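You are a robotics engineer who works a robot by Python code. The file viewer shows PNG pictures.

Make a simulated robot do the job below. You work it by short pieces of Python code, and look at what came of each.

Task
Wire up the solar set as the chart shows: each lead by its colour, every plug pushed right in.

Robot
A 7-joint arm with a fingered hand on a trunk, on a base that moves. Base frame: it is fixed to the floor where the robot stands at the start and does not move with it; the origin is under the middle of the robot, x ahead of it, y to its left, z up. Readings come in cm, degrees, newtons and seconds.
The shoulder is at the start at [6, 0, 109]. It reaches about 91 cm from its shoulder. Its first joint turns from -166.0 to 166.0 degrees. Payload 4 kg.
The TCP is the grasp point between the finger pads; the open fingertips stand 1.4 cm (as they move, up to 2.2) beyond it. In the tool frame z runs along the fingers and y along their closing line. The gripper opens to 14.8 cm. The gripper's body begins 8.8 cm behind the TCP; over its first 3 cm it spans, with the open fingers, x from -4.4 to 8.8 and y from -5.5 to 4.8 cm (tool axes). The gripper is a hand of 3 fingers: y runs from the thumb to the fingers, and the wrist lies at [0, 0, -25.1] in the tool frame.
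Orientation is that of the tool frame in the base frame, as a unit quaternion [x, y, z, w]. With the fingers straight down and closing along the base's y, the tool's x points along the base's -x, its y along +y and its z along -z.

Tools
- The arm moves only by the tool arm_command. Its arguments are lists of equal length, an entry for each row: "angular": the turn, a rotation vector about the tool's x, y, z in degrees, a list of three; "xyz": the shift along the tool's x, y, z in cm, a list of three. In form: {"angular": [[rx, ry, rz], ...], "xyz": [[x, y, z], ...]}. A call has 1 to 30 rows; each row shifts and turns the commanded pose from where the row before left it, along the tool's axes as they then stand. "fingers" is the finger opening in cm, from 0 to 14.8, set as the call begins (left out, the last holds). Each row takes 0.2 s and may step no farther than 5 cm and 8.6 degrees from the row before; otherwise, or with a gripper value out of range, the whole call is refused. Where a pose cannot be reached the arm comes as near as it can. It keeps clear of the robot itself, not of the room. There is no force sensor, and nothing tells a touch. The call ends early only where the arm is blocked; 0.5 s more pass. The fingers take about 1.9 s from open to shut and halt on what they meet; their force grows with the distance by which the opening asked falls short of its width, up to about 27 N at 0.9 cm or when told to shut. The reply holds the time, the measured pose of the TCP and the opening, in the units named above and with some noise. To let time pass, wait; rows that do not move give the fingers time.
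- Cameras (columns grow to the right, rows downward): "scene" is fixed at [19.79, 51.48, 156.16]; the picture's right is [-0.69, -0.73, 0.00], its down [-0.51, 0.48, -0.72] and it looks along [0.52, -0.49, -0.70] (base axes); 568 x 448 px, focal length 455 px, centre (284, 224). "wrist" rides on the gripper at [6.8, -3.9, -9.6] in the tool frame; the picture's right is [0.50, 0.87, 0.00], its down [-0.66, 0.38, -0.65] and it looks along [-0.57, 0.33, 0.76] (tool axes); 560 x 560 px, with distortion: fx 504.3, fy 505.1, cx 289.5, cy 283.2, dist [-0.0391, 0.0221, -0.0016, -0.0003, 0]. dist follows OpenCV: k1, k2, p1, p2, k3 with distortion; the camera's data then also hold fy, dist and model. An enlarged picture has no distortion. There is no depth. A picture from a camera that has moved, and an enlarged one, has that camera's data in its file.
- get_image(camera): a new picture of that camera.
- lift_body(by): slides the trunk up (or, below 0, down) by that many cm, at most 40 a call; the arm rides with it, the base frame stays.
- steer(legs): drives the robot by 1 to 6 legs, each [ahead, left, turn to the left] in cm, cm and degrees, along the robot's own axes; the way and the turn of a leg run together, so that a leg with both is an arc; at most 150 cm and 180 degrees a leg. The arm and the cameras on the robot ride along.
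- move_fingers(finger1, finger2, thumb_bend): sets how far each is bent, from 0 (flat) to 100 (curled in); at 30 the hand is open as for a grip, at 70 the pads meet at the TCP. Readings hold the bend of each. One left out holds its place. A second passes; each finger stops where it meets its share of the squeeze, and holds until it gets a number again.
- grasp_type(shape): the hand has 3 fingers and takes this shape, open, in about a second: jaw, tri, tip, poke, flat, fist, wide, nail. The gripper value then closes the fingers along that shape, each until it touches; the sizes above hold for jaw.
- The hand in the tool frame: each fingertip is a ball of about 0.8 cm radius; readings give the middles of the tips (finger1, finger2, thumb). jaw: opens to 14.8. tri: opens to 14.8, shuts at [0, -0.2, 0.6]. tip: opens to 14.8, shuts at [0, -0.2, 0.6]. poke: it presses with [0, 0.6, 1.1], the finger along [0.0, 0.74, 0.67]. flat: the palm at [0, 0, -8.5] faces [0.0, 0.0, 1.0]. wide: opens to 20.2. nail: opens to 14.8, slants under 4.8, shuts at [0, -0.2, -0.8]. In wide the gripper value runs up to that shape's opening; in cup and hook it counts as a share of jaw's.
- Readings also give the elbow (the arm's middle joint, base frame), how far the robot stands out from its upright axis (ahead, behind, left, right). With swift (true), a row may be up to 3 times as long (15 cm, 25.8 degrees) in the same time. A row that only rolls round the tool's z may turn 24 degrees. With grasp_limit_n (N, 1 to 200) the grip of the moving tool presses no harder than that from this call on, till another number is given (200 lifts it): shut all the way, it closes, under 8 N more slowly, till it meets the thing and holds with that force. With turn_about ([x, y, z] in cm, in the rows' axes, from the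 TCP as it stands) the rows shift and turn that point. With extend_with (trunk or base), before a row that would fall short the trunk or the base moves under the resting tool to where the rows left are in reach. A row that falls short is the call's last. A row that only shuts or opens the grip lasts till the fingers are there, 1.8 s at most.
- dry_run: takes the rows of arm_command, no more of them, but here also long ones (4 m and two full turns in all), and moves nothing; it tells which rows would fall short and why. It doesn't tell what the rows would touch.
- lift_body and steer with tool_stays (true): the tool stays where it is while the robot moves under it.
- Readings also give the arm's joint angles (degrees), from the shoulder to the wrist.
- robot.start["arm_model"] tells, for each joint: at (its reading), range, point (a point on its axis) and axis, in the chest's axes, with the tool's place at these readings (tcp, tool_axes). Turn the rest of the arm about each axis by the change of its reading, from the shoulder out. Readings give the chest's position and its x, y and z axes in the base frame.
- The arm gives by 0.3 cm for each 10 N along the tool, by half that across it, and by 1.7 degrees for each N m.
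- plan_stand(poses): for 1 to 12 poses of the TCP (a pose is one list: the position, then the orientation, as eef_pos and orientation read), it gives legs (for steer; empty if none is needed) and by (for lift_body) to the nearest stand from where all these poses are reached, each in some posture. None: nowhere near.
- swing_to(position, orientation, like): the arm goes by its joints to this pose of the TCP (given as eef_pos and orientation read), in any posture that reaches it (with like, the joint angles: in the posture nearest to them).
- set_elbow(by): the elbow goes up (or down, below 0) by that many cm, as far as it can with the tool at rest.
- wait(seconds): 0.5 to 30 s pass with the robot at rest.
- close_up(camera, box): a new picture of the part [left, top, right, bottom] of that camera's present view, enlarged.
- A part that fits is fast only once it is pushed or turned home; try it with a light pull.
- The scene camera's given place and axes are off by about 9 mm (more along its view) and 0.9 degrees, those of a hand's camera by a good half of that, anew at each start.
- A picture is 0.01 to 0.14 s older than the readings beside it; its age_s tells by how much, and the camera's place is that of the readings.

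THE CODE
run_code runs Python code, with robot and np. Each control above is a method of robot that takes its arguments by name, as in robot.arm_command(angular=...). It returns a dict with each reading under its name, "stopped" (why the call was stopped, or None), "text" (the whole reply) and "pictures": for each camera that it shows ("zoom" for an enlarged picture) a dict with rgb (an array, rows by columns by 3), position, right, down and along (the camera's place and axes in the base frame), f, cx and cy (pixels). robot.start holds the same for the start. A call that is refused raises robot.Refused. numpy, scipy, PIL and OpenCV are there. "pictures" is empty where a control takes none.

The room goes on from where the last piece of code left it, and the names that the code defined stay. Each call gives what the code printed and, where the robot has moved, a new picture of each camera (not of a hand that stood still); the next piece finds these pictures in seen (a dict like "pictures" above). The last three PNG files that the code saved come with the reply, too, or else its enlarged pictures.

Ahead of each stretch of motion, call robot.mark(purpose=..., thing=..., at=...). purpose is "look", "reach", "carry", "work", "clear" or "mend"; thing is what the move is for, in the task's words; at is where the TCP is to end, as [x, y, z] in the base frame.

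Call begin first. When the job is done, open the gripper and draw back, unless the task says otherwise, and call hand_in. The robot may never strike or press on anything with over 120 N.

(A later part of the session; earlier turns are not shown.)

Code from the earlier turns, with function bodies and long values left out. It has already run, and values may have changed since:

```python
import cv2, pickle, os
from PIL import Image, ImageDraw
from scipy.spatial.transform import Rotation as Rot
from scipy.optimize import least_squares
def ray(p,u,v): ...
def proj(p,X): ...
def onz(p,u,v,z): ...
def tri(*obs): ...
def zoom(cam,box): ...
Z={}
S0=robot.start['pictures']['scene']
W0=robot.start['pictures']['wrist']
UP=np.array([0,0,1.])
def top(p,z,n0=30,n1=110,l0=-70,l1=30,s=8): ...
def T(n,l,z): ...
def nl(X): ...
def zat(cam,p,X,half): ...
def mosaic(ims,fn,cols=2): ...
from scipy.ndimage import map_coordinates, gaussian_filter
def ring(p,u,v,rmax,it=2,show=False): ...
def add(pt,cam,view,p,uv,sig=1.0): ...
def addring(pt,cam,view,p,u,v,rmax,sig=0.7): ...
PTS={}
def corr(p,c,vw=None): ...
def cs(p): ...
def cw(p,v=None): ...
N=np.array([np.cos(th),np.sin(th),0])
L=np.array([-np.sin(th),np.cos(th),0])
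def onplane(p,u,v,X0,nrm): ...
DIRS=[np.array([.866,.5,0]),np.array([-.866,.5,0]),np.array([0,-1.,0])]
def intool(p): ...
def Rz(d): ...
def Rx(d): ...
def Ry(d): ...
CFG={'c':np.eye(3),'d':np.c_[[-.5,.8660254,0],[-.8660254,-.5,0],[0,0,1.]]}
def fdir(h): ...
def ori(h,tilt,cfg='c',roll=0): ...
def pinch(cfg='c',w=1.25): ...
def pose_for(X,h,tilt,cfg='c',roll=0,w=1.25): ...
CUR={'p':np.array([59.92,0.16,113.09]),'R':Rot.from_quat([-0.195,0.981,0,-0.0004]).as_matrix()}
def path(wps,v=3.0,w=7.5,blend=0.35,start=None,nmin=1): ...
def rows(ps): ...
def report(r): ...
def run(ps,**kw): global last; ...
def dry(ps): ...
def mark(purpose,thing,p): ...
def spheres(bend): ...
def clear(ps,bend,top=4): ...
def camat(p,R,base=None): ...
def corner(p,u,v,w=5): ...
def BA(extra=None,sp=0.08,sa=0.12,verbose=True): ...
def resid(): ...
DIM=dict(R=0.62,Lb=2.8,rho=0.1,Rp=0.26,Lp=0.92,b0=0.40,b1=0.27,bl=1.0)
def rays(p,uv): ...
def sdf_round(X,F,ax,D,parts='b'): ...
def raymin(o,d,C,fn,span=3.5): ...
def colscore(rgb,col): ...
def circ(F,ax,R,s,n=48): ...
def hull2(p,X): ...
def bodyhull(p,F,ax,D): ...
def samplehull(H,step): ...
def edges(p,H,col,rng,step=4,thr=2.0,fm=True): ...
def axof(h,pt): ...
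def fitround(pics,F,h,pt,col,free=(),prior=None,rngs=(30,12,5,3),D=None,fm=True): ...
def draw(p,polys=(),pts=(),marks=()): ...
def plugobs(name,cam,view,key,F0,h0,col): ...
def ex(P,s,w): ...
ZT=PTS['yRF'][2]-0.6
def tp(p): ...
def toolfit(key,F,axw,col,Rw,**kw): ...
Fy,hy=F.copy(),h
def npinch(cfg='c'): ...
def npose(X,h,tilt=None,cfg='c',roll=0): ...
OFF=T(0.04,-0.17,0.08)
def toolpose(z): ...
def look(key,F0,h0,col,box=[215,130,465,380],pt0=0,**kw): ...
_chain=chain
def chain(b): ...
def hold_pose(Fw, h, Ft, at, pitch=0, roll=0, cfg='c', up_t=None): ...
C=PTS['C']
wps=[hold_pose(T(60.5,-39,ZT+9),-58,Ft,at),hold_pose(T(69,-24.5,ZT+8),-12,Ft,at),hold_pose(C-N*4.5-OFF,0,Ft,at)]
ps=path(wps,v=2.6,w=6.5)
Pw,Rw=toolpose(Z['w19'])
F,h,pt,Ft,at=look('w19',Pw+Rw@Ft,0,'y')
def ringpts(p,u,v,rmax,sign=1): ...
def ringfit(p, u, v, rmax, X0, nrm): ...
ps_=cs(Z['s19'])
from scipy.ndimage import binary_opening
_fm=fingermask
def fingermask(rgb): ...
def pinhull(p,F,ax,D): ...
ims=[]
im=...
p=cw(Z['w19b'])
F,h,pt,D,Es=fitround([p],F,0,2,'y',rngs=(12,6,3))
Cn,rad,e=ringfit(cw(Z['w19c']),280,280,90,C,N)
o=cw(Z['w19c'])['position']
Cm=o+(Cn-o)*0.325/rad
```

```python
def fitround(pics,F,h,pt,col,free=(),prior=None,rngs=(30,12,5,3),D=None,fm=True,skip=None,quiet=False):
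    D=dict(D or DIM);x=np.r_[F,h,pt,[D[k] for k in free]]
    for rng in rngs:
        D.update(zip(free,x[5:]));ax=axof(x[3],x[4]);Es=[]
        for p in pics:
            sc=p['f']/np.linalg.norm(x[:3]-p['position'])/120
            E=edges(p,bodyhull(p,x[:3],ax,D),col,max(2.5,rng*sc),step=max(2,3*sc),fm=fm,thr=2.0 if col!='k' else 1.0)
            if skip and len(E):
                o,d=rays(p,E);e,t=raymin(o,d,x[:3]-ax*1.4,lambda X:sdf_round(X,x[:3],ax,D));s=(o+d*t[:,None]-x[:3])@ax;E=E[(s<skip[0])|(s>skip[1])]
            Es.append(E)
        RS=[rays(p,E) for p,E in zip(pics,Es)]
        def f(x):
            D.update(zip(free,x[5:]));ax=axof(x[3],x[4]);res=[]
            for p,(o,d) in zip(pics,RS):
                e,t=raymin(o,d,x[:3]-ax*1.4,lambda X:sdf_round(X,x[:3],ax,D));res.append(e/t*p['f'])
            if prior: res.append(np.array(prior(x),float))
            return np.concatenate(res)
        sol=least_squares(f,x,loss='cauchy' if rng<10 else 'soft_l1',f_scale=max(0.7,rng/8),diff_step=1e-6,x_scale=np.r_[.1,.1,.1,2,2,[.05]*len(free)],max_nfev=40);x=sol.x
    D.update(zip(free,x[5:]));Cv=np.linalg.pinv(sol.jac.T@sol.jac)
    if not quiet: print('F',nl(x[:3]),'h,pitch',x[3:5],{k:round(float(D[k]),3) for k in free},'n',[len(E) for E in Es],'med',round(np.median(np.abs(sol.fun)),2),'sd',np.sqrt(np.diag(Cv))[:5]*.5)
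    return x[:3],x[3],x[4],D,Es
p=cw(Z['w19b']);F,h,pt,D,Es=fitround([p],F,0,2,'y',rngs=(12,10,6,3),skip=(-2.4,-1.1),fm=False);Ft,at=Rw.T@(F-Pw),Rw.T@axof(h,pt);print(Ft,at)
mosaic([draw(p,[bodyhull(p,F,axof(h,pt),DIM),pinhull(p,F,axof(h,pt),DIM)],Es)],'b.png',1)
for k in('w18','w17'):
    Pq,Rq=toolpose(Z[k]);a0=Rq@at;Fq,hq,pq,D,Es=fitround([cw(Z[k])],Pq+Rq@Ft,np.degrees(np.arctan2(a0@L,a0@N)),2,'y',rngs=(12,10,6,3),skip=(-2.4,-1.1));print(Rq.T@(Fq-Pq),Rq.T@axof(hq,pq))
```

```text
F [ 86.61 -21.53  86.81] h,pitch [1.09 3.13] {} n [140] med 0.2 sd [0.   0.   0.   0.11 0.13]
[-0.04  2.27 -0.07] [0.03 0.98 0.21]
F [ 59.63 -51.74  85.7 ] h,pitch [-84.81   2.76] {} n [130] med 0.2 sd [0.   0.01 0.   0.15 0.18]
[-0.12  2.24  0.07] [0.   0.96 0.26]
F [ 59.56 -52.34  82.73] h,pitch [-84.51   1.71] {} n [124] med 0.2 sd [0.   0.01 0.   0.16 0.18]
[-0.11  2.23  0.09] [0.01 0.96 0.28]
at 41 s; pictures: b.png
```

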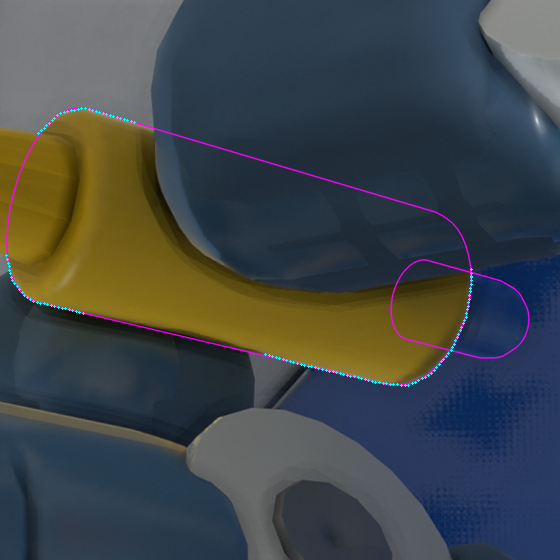

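```python
ps_=cs(Z['s19']);rad=Rw@DIRS[0];nr=np.cross(rad,Rw[:,2]);nr*=np.sign(nr@(ps_['position']-Pw))
sh=proj(ps_,F)
for n,u,v in[('PIP',257,253),('DIP',298,283),('base',291,140)]:
    X=Rw.T@(onplane(ps_,u,v,Pw+nr*(1.05 if n!='base' else 0),nr)-nr*(1.05 if n!='base' else 0)-Pw);print(n,X,round(X@DIRS[0],2),'axial',round((X-Ft)@at,2))
wt=intool(seen['wrist']);nr=np.cross(DIRS[0],[0,0,1.]);nr*=np.sign(nr@wt['position'])
X=onplane(wt,434,196,nr*1.0,nr)-nr;print('wDIP',X,X@DIRS[0],(X-Ft)@at)
print(nl(Pw),nl(CUR['p']),nl(F),nl(Cm))
```

```text
PIP [ 4.8   2.77 -4.36] 5.54 axial -0.25
DIP [ 3.07  1.77 -1.68] 3.54 axial -0.73
base [ 3.54  2.04 -8.93] 4.09 axial -1.94
wDIP [ 2.85  1.65 -1.47] 3.2901112295750803 -0.8180026587573138
[ 84.43 -21.46  86.15] [ 84.52 -21.49  85.98] [ 86.61 -21.53  86.81] [ 90.91 -21.79  86.62]
at 41 s; pictures: none, as the robot has not moved
```

```python
def rel(pose,ref,cur=None):
    (Pd,Rd),(Pw,Rw)=pose,ref;cp,cR=cur or (CUR['p'],CUR['R']);return (cp+cR@Rw.T@(Pd-Pw),cR@Rw.T@Rd)
SC=DIM['Lp']-DIM['Rp']
def tip_pose(S,h,depth,Ft,at,pitch=0,cfg='c',roll=0):
    # ball centre of the pin on the socket's axis; depth of the very tip past the face
    return hold_pose(S+fdir(h)*(depth-DIM['Rp'])-axof(h,pitch)*SC,h,Ft,at,pitch,roll,cfg)
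def measure(key,S0_,hs,Ft,at,col,box=[255,215,435,395],sock=True,rm=95,skip=(-2.4,-1.1),show=True,fm=False):
    Z[key]=zoom('wrist',box);p=cw(Z[key]);Pw,Rw=toolpose(Z[key]);a0=Rw@at
    F,h,pt,D,Es=fitround([p],Pw+Rw@Ft,np.degrees(np.arctan2(a0@L,a0@N)),np.degrees(np.arcsin(a0[2])),col,rngs=(14,10,6,3),skip=skip,fm=fm)
    ax=axof(h,pt);Ft,at=Rw.T@(F-Pw),Rw.T@ax;print('in tool',Ft,at)
    ims=[draw(p,[bodyhull(p,F,ax,DIM),pinhull(p,F,ax,DIM)],Es)];Sm=S0_
    zc=zat('wrist',cw(seen['wrist']) if False else dict(cw(camat(Pw,Rw)),rgb=W0['rgb'],position=p['position'],right=p['right'],down=p['down'],along=p['along']),S0_,47);Z[key+'c']=zc;q=cw(zc)
    if sock:
        u,v=proj(q,S0_);Cn,rad,e=ringfit(q,u,v,rm,S0_,fdir(hs));Sm=q['position']+(Cn-q['position'])*0.325/rad;print('ring',round(rad,4),round(e,4),'socket',nl(Sm))
    f=fdir(hs);lf=np.cross(UP,f);d=F+ax*SC-Sm;print('tip depth %.2f left %.2f up %.2f | front gap %.2f'%(d@f+DIM['Rp'],d@lf,d[2],(Sm-F)@f))
    im=np.clip(zc['rgb']*1.6,0,255).astype(np.uint8)
    ims.append(draw({'rgb':im},[pinhull(q,F,ax,DIM),hull2(q,circ(Sm,f,0.325,0))]));ims.append(im)
    if show: mosaic(ims,'a.png',3)
    return (Pw,Rw),Ft,at,Sm
ref=(Pw,Rw)
mark('work','yellow lead plug into port C',C-N*2.0)
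r=run(path([rel(tip_pose(Cm,0,-1.2,Ft,at,8),ref),rel(tip_pose(Cm,0,-0.45,Ft,at,8),ref)],v=0.9,w=3))
ref,Ft,at,Sm=measure('w20',Cm,0,Ft,at,'y')
```

```text
t 42.6 stop None tcp [ 87.65 -21.85  85.54] err [ 0.11 -0.13  0.01] rot [-0.09 -0.1   0.19] bend [72.0, 72.0, 100.0] tips [[1.12, 0.57, -0.81], [-1.18, 0.54, -0.74], [0.01, 2.84, -4.26]] q [-11.6, 55.5, -24.6, 75.3, 34.0, 35.4, -21.9]
F [ 89.74 -21.74  86.47] h,pitch [0.   7.93] {} n [139] med 0.22 sd [0.   0.   0.   0.13 0.15]
in tool [-0.04  2.26 -0.07] [0.02 0.98 0.21]
ring 0.3214 0.0035 socket [ 91.01 -21.65  86.6 ]
tip depth -0.38 left -0.09 up -0.05 | front gap 1.27
at 43 s; pictures: scene, wrist, a.png
```

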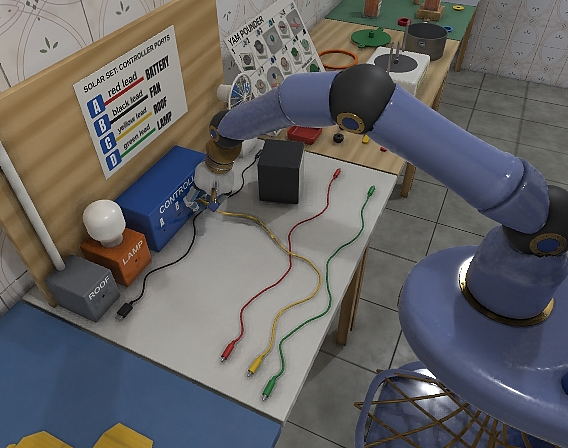

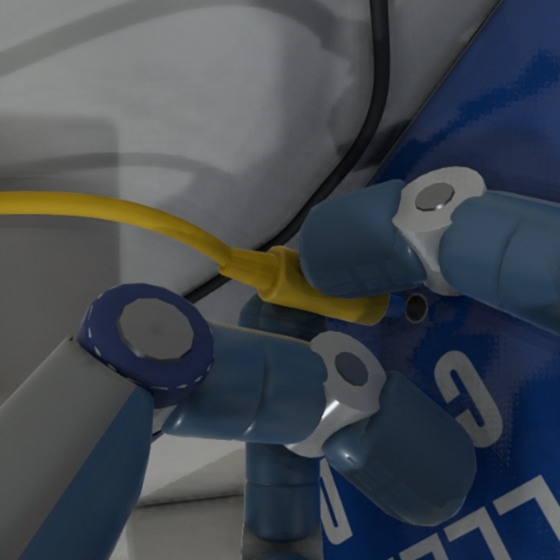

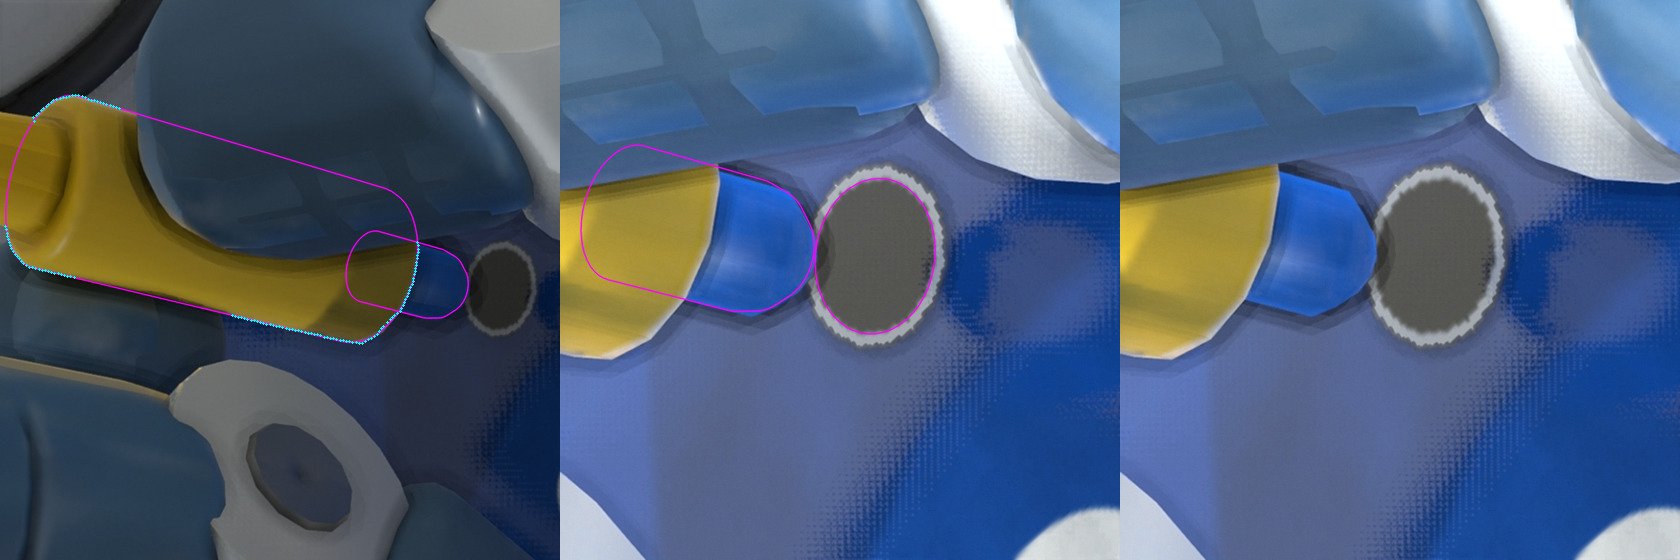

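```python
r=run([rel(tip_pose(Sm,0,d,Ft,at,8),ref) for d in(-0.25,0.0,0.3,0.6)])
ref,Ft,at,_=measure('w21',Sm,0,Ft,at,'y',sock=False)
```

```text
t 43.7 stop None tcp [ 88.54 -21.65  85.6 ] err [ 0.02 -0.02  0.03] rot [-0.17 -0.03  0.18] bend [73.0, 73.0, 100.0] tips [[1.19, 0.42, -0.79], [-1.27, 0.35, -0.79], [-0.02, 2.72, -4.23]] q [-11.4, 57.1, -24.9, 72.2, 33.7, 37.0, -20.8]
F [ 90.18 -21.15  87.05] h,pitch [ 9.37 18.31] {} n [76] med 0.33 sd [0.03 0.01 0.02 0.58 0.56]
in tool [ 0.4   2.12 -0.61] [0.18 0.98 0.02]
tip depth 0.02 left 0.60 up 0.64 | front gap 0.84
at 44 s; pictures: scene, wrist, a.png
```

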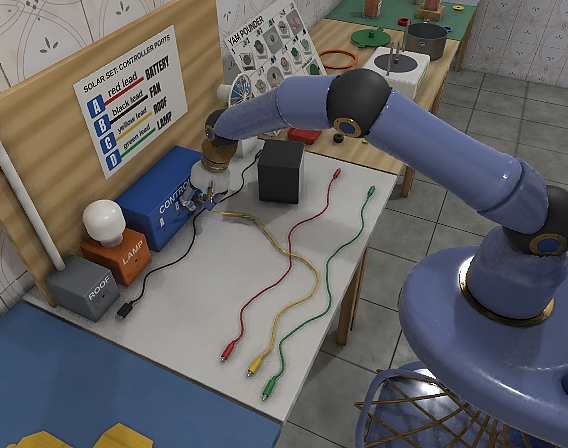

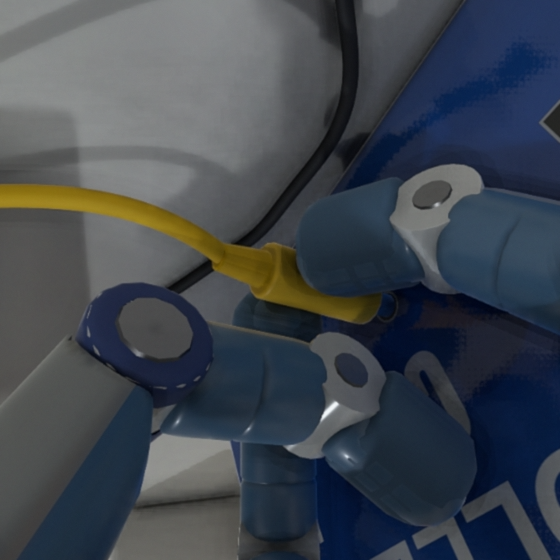

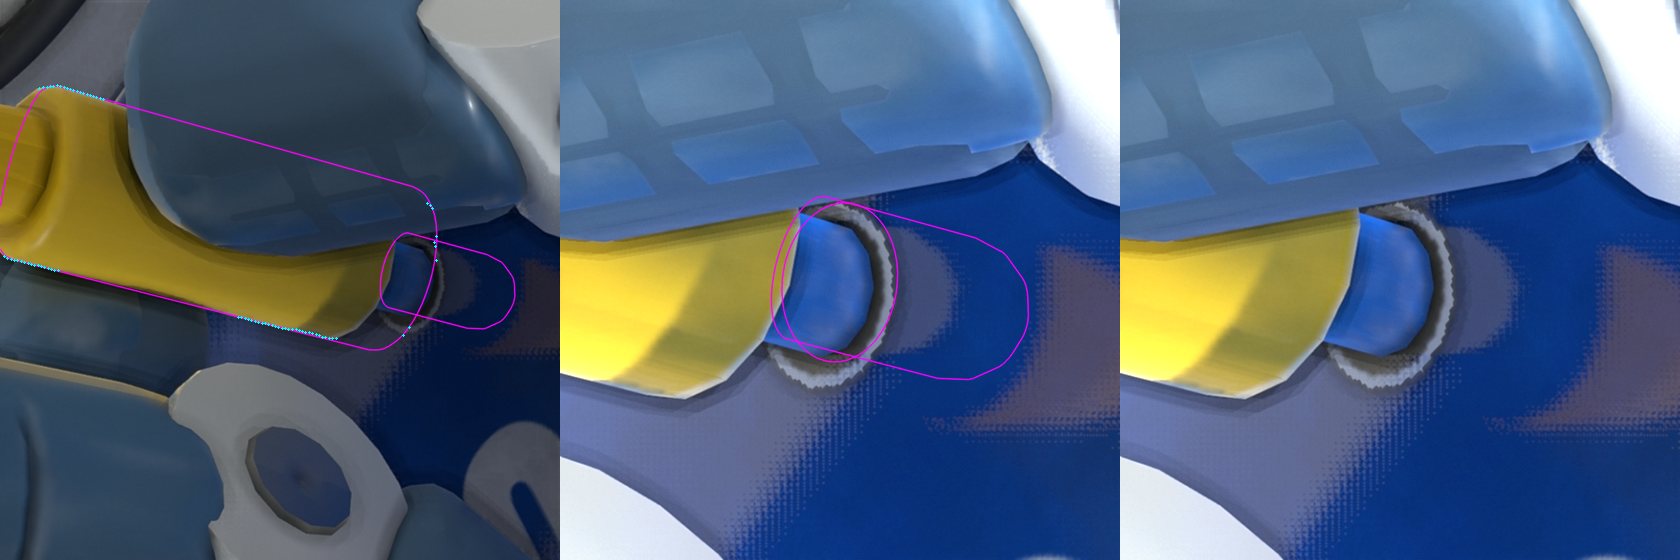

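```python
def measure(key,S0_,hs,Ft,at,col,box=[240,205,430,395],sock=True,rm=95,skip=(-2.4,-1.1),show=True,fm=False,shifts=(0,-.25,-.5,-.8)):
    Z[key]=zoom('wrist',box);p=cw(Z[key]);Pw,Rw=toolpose(Z[key]);a0=Rw@at;best=None
    for sft in shifts:
        try: F,h,pt,D,Es=fitround([p],Pw+Rw@(Ft+at*sft),np.degrees(np.arctan2(a0@L,a0@N)),np.degrees(np.arcsin(a0[2])),col,rngs=(12,8,3),skip=skip,fm=fm,quiet=True,prior=lambda x:[(x[:3]-Pw-Rw@Ft)@p['along']/.3])
        except Exception as e: continue
        o,d=rays(p,Es[0]);e,t=raymin(o,d,F,lambda X:sdf_round(X,F,axof(h,pt),DIM));sc=(np.abs(e/t*p['f'])<0.8).sum()
        if best is None or sc>best[0]: best=(sc,F,h,pt,Es)
    sc,F,h,pt,Es=best;print('inliers',sc,'of',len(Es[0]),'F',nl(F),'h %.1f pitch %.1f'%(h,pt))
    ax=axof(h,pt);Ft,at=Rw.T@(F-Pw),Rw.T@ax;print('in tool',Ft,at)
    ims=[draw(p,[bodyhull(p,F,ax,DIM),pinhull(p,F,ax,DIM)],Es)];Sm=S0_
    zc=zat('wrist',dict(W0,position=p['position'],right=p['right'],down=p['down'],along=p['along']),S0_,47);Z[key+'c']=zc;q=cw(zc)
    if sock:
        u,v=proj(q,S0_);Cn,rad,e=ringfit(q,u,v,rm,S0_,fdir(hs));Sm=q['position']+(Cn-q['position'])*0.325/rad;print('ring',round(rad,4),round(e,4),'socket',nl(Sm))
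    f=fdir(hs);lf=np.cross(UP,f);d=F+ax*SC-Sm;print('tip depth %.2f left %.2f up %.2f | front gap %.2f'%(d@f+DIM['Rp'],d@lf,d[2],(Sm-F)@f))
    im=np.clip(zc['rgb']*1.6,0,255).astype(np.uint8)
    ims.append(draw({'rgb':im},[pinhull(q,F,ax,DIM),hull2(q,circ(Sm,f,0.325,0))]));ims.append(im)
    if show: mosaic(ims,'a.png',3)
    return (Pw,Rw),Ft,at,Sm
ref,Ft,at,_=measure('w21',Sm,0,np.array([-0.04,2.26,-0.07]),np.array([0.02,0.978,0.208]),'y',sock=False)
Z['s21']=zat('scene',cs(S0),C-N*1,38);Image.fromarray(Z['s21']['rgb']).resize((1136,896),Image.LANCZOS).save('b.png')
```

```text
inliers 105 of 136 F [ 90.31 -21.67  86.52] h -2.7 pitch 6.2
in tool [-0.11  2.07 -0.06] [-0.02  0.97  0.24]
tip depth 0.19 left -0.04 up -0.02 | front gap 0.70
at 44 s; pictures: a.png, b.png
```

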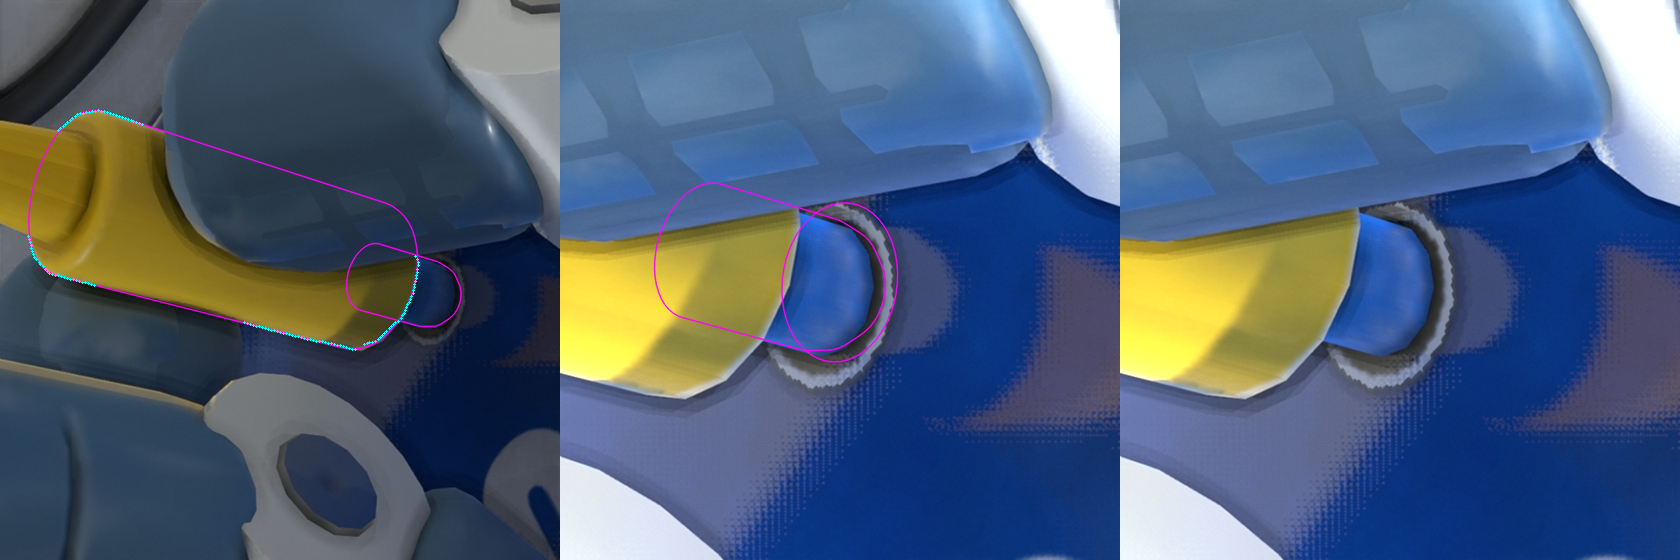

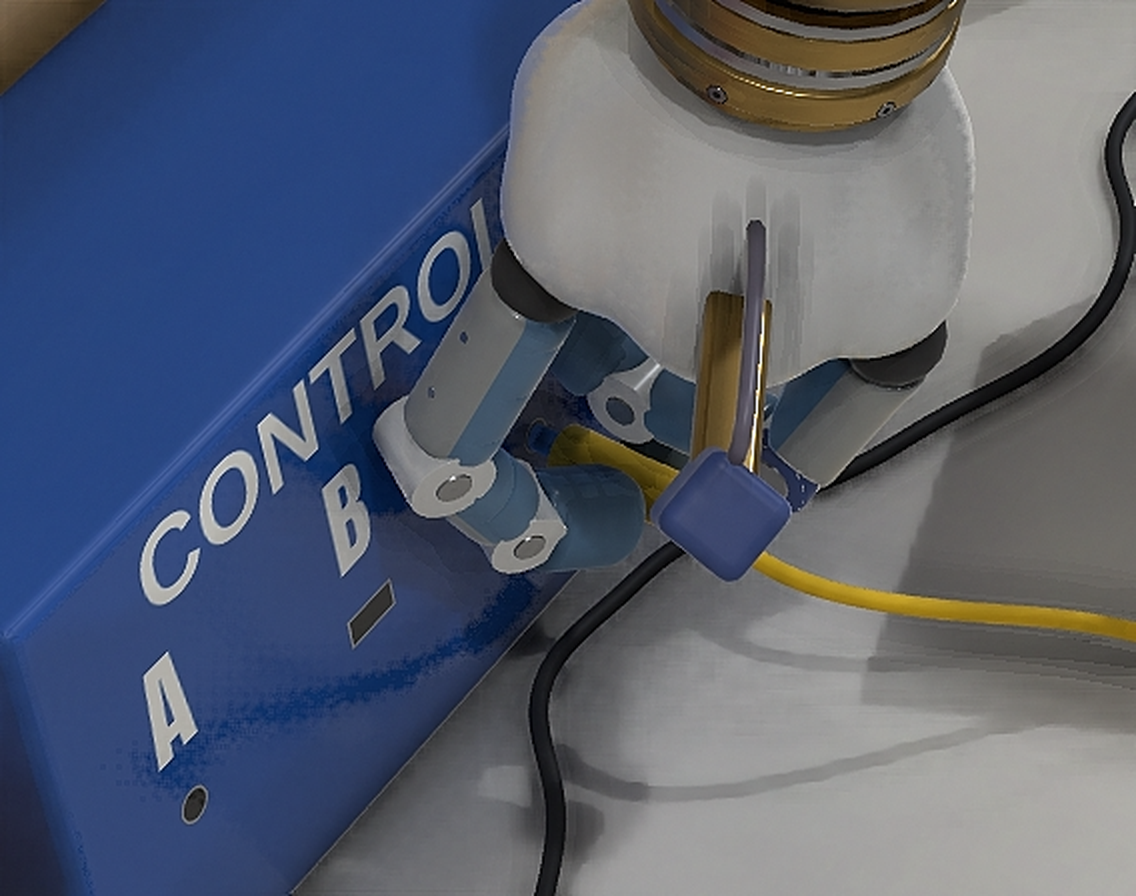

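```python
Kt=Ft-at*1.7
def kpose(S,h,gap,tilt,Kt,dk=1.7,cfg='c',left=0,up=0):
    R=ori(h,tilt,cfg);f=fdir(h);return (S-f*(dk+gap)+np.cross(UP,f)*left+UP*up-R@Kt,R)
print(nl(ref[0]+ref[1]@Kt-Sm))
Sm2=Sm+T(0,-0.04,-0.02)
r=run([rel(kpose(Sm2,0,g,t,Kt,up=u),ref) for g,t,u in[(0.68,21.5,-.2),(0.65,23,-.1),(0.6,24.5,-.03),(0.5,26,0),(0.35,27,0)]])
ref,Ft,at,_=measure('w22',Sm,0,Ft,np.array([0,np.cos(.47),np.sin(.47)]),'y',sock=False,shifts=(.3,0,-.25,-.5))
```

```text
[-2.39  0.06 -0.27]
t 45.2 stop None tcp [ 88.89 -21.8   86.01] err [-0.04 -0.06  0.22] rot [-0.1   0.07  0.09] bend [73.0, 73.0, 100.0] tips [[1.19, 0.42, -0.79], [-1.18, 0.35, -0.75], [-0.02, 2.72, -4.23]] q [-9.1, 53.3, -19.5, 80.1, 36.8, 24.8, -28.4]
inliers 20 of 26 F [ 90.88 -21.47  87.26] h 29.0 pitch 23.6
in tool [ 0.22  2.48 -0.19] [0.44 0.9  0.01]
tip depth 0.64 left 0.46 up 0.91 | front gap 0.14
at 45 s; pictures: scene, wrist, a.png
```

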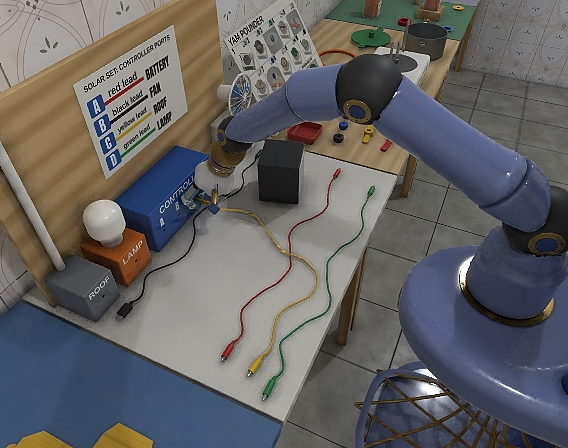

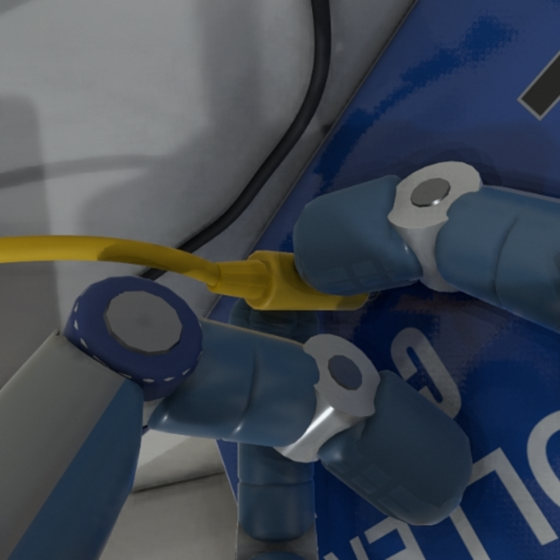

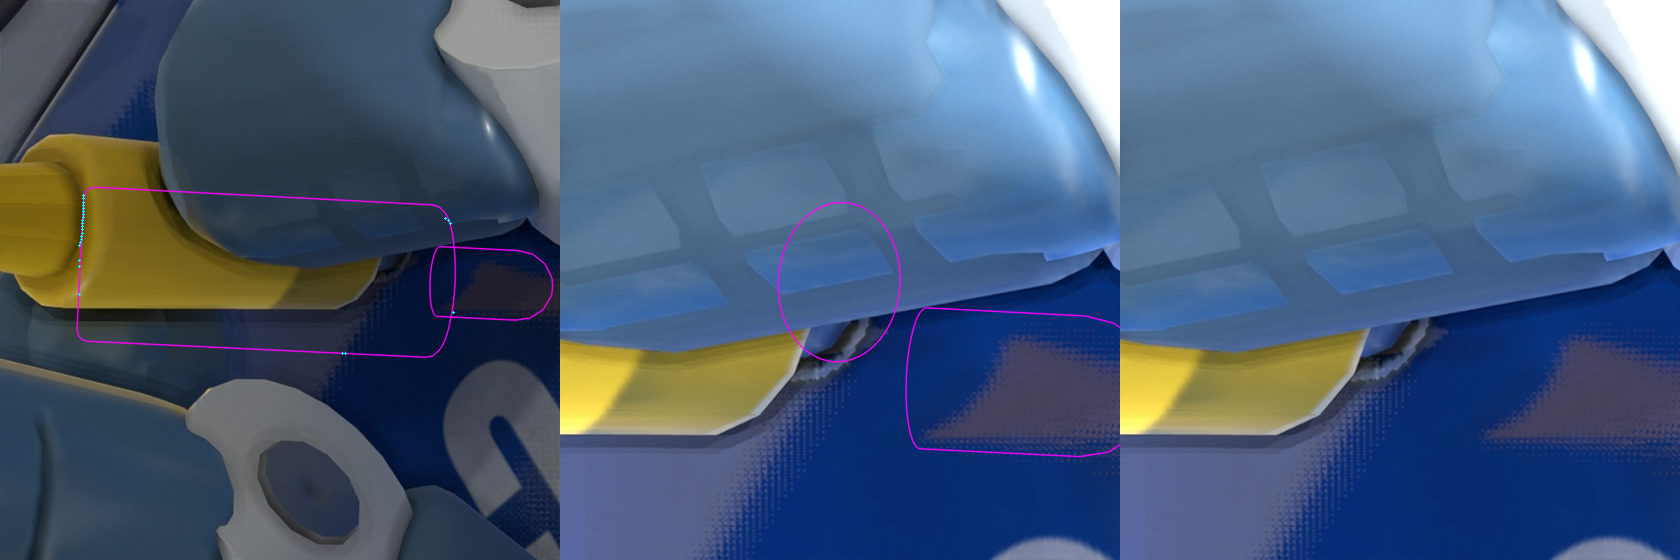

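```python
def seated(key,S,hs,col,box=[225,195,415,385],gaps=(0,.25,.5,.75),skip=(-2.4,-1.1),show=True,fm=False,pits=(0,)):
    Z[key]=zoom('wrist',box);p=cw(Z[key]);Pw,Rw=toolpose(Z[key]);best=None;f=fdir(hs)
    for g in gaps:
      for p0 in pits:
        try: F,h,pt,D,Es=fitround([p],S-f*g,hs,p0,col,rngs=(22,10,5,3),skip=skip,fm=fm,quiet=True,prior=lambda x:[(x[:3]-S+f*g)@p['along']/.3])
        except Exception as e: continue
        if len(Es[0])<10: continue
        o,d=rays(p,Es[0]);e,t=raymin(o,d,F,lambda X:sdf_round(X,F,axof(h,pt),DIM));sc=(np.abs(e/t*p['f'])<0.8).sum()
        if best is None or sc>best[0]: best=(sc,F,h,pt,Es)
    sc,F,h,pt,Es=best;ax=axof(h,pt);Ft,at=Rw.T@(F-Pw),Rw.T@ax;d=F-S;lf=np.cross(UP,f)
    print('inliers',sc,'of',len(Es[0]),'h %.1f pitch %.1f'%(h,pt),'gap %.2f left %.2f up %.2f'%(-d@f,d@lf,d[2]),'in tool',Ft,at)
    if show:
        zc=zat('wrist',dict(W0,position=p['position'],right=p['right'],down=p['down'],along=p['along']),S,47)
        mosaic([draw(p,[bodyhull(p,F,ax,DIM),pinhull(p,F,ax,DIM)],Es),np.clip(zc['rgb']*1.6,0,255).astype(np.uint8)],'a.png')
    return (Pw,Rw),Ft,at
def sview(X,fn='b.png',half=38):
    z=zat('scene',cs(S0),X,half);Image.fromarray(z['rgb']).resize((1136,896),Image.LANCZOS).save(fn);return z
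ref,Ft,at=seated('w22',Sm,0,'y');Z['s22']=sview(C-N)
```

```text
inliers 106 of 116 h -1.0 pitch -1.4 gap 0.61 left -0.16 up -0.09 in tool [-0.13  1.72  0.26] [-0.02  0.88  0.48]
at 45 s; pictures: a.png, b.png
```

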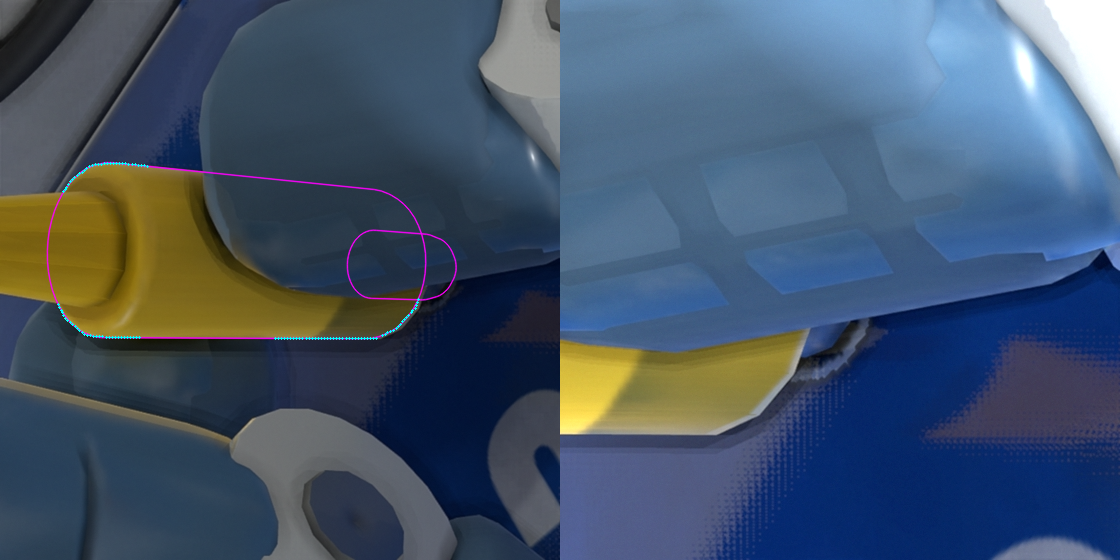

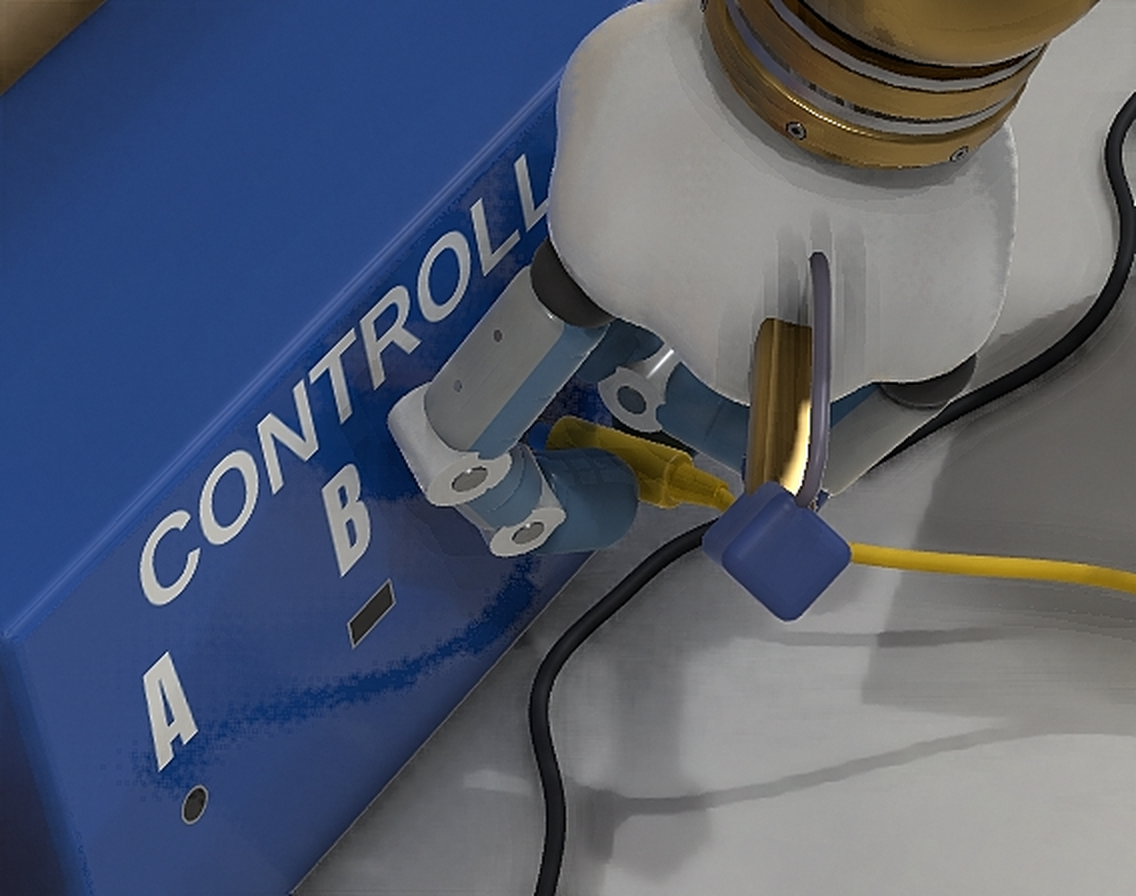

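```python
r=run([(CUR['p'],CUR['R'])],grasp_limit_n=20)
r=robot.move_fingers(finger1=100,finger2=100);report(r)
ref,Ft,at=seated('w23',Sm,0,'y')
```

```text
t 45.8 stop None tcp [ 88.9 -21.8  86. ] err [-0.03 -0.06  0.21] rot [-0.1   0.07  0.09] bend [73.0, 73.0, 100.0] tips [[1.19, 0.42, -0.79], [-1.18, 0.35, -0.75], [-0.02, 2.72, -4.23]] q [-9.0, 53.3, -19.5, 80.1, 36.8, 24.8, -28.4]
t 46.7 stop None tcp [ 88.95 -21.8   86.05] err [ 0.01 -0.06  0.26] rot [-0.1  -0.07 -0.  ] bend [72.0, 72.0, 100.0] tips [[1.09, 0.19, -0.47], [-1.06, 0.2, -0.4], [0.04, 2.7, -4.2]] q [-9.1, 53.3, -19.5, 80.0, 36.8, 24.8, -28.4]
inliers 100 of 126 h 0.5 pitch 6.9 gap 0.59 left -0.11 up -0.18 in tool [-0.07  1.63  0.37] [0.01 0.94 0.35]
at 47 s; pictures: scene, wrist, a.png
```

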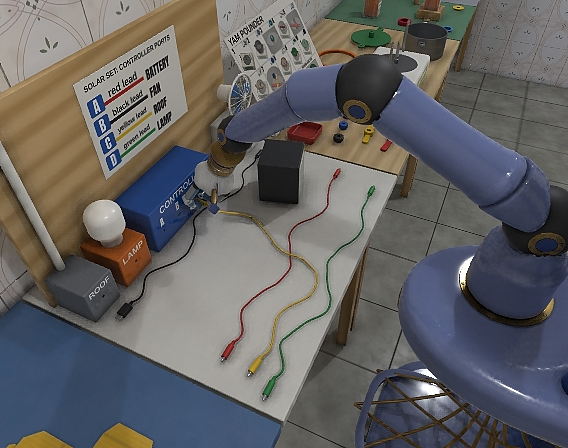

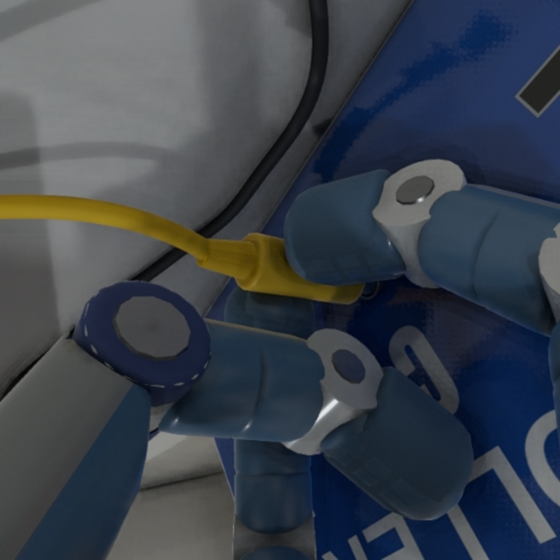

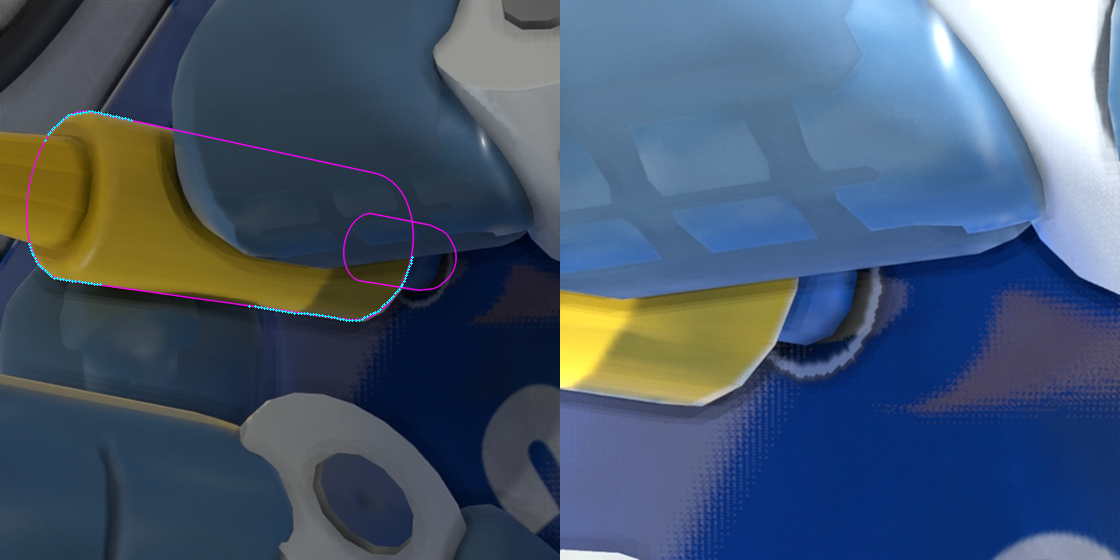

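```python
Pw,Rw=ref;tipc=Pw+Rw@(Ft+at*SC);Sx=tipc+UP*0.04;Sx=Sx+N*((Sm-Sx)@N);print(nl(Sx-Sm))
Kt=Ft-at*1.65
r=run([rel(kpose(Sx,0,g,t,Kt,dk=1.65,up=u),ref) for g,t,u in[(0.57,27,-.15),(0.52,27,-.03),(0.4,27,0),(0.25,27,0),(0.1,27,0)]])
ref,Ft,at=seated('w24',Sm,0,'y');Z['s24']=sview(C-N)
```

```text
[-0.   -0.1  -0.07]
t 48.0 stop None tcp [ 89.25 -21.64  86.23] err [-0.16  0.08  0.12] rot [0.   0.08 0.17] bend [73.0, 73.0, 100.0] tips [[1.15, 0.14, -0.4], [-1.05, 0.0, -0.56], [0.04, 2.7, -4.2]] q [-9.3, 53.7, -20.1, 78.7, 36.4, 26.1, -27.6]
inliers 98 of 118 h -3.2 pitch 2.0 gap 0.40 left -0.06 up -0.08 in tool [-0.17  1.32  0.42] [-0.06  0.91  0.42]
at 48 s; pictures: scene, wrist, a.png, b.png
```

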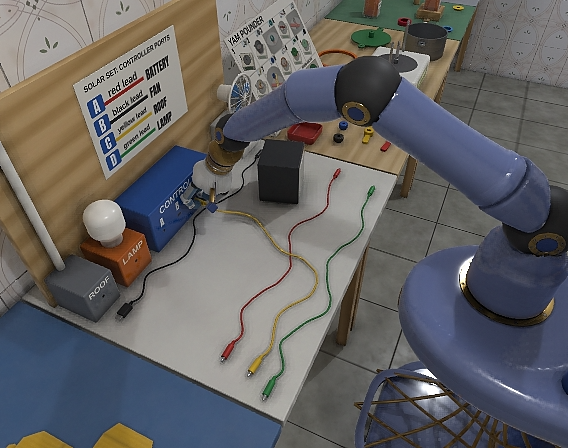

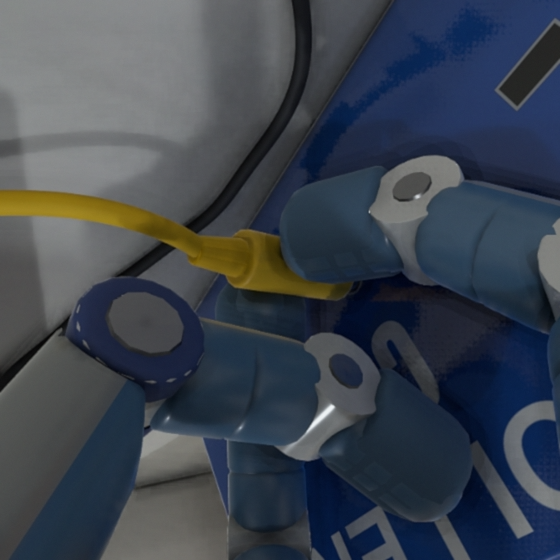

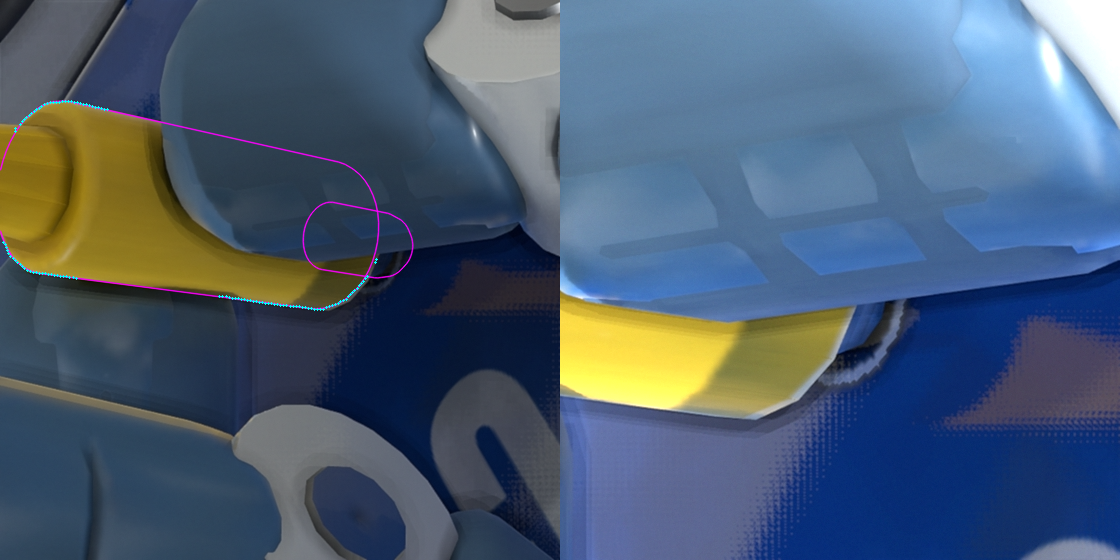

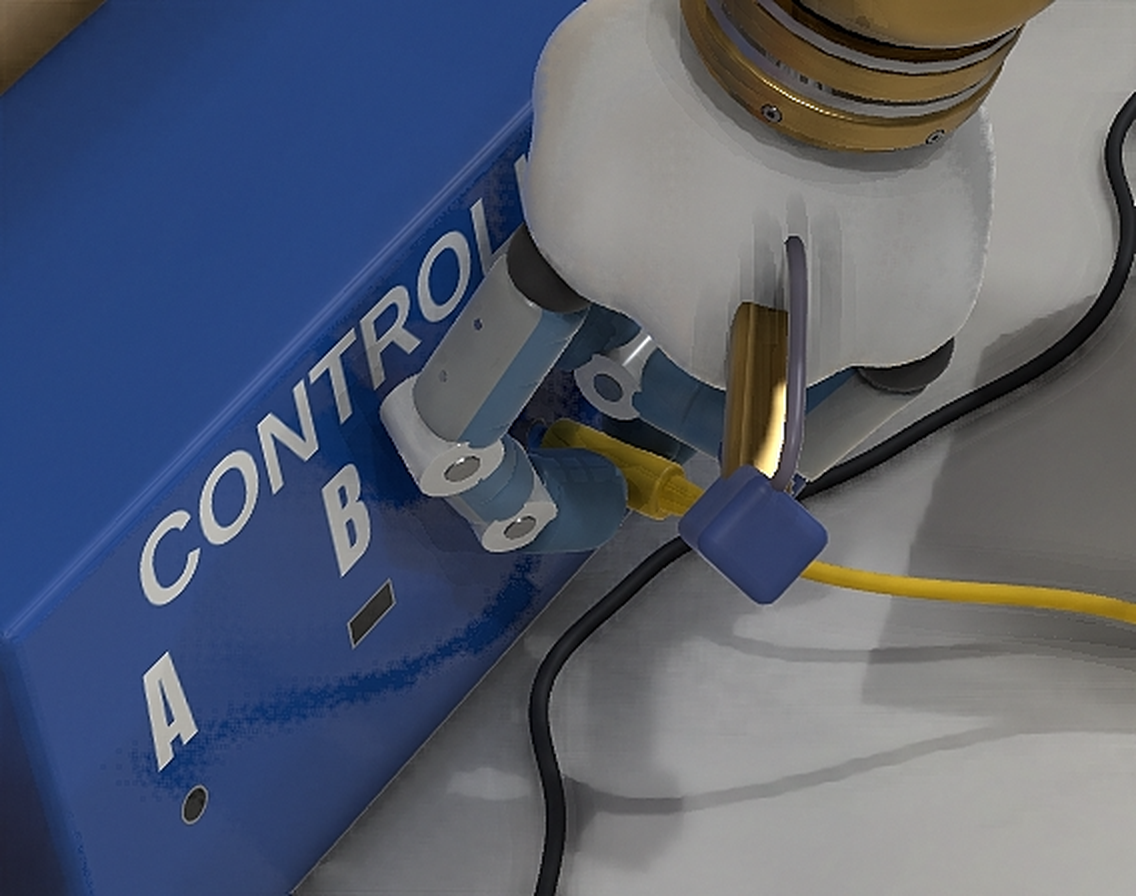

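```python
r=run([(CUR['p']+T(-0.3,-0.08,0)*k,CUR['R']) for k in(.5,1)],grasp_limit_n=4)
ref,Ft,at=seated('w25',Sm,0,'y',box=[210,185,400,375])
```

```text
t 48.9 stop None tcp [ 89.05 -21.82  86.45] err [-0.07 -0.02  0.34] rot [-0.03 -0.07  0.17] bend [72.0, 73.0, 100.0] tips [[1.19, 0.08, -0.49], [-1.05, 0.0, -0.56], [-0.05, 2.6, -4.31]] q [-9.1, 53.3, -19.8, 79.4, 36.5, 25.6, -28.0]
inliers 102 of 119 h -1.1 pitch 0.6 gap 0.44 left -0.08 up -0.09 in tool [-0.08  1.4   0.54] [-0.02  0.9   0.44]
at 49 s; pictures: scene, wrist, a.png
```

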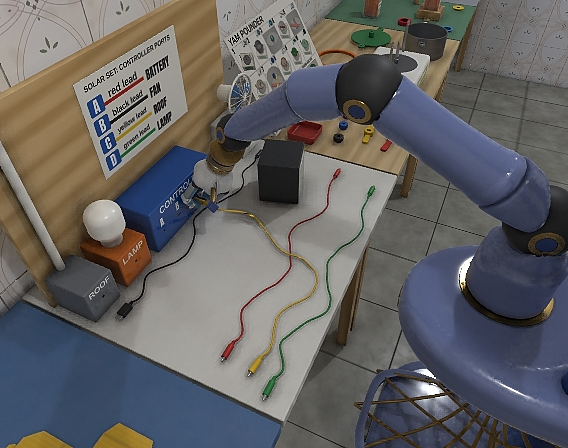

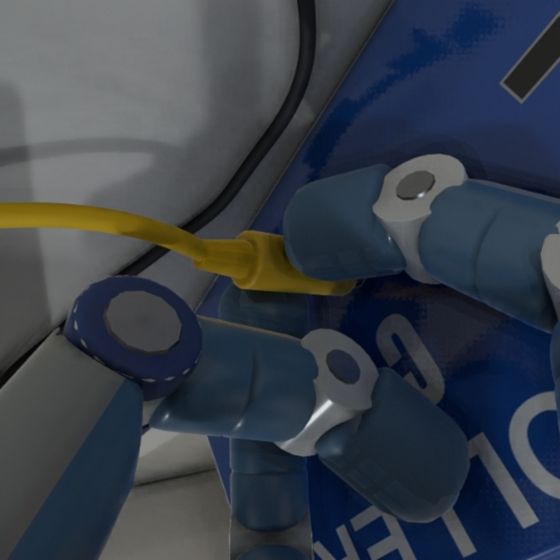

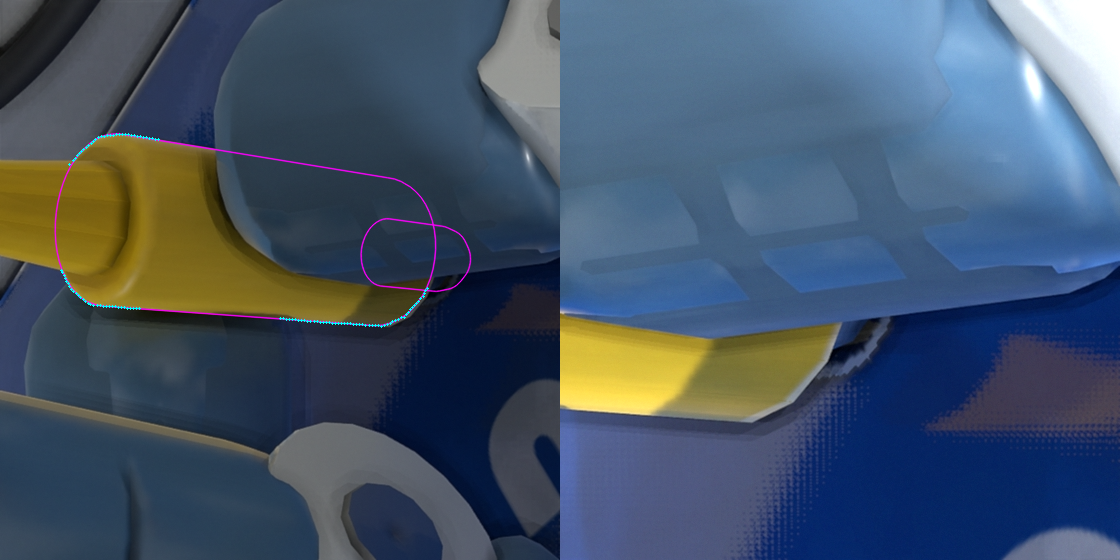

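```python
r=run([(CUR['p']+T(-0.05,0,-0.12),CUR['R'])],grasp_limit_n=2)
r=robot.move_fingers(finger1=100,finger2=100);report(r)
ref,Ft,at=seated('w26',Sm,0,'y',box=[210,185,400,375])
```

```text
t 49.6 stop None tcp [ 89.11 -21.81  86.3 ] err [ 0.05 -0.01  0.31] rot [-0.03 -0.07  0.17] bend [72.0, 73.0, 100.0] tips [[1.19, 0.08, -0.49], [-1.1, 0.0, -0.55], [-0.05, 2.6, -4.31]] q [-9.1, 53.4, -19.7, 79.4, 36.5, 25.4, -28.0]
t 50.5 stop None tcp [ 89.11 -21.8   86.29] err [0.04 0.   0.3 ] rot [-0.03 -0.07  0.17] bend [72.0, 73.0, 100.0] tips [[1.19, 0.08, -0.49], [-1.1, 0.0, -0.55], [-0.01, 2.59, -4.09]] q [-9.1, 53.4, -19.7, 79.4, 36.5, 25.4, -28.0]
inliers 108 of 124 h -0.7 pitch 4.9 gap 0.47 left -0.16 up -0.19 in tool [-0.06  1.46  0.43] [-0.01  0.93  0.37]
at 51 s; pictures: scene, wrist, a.png
```

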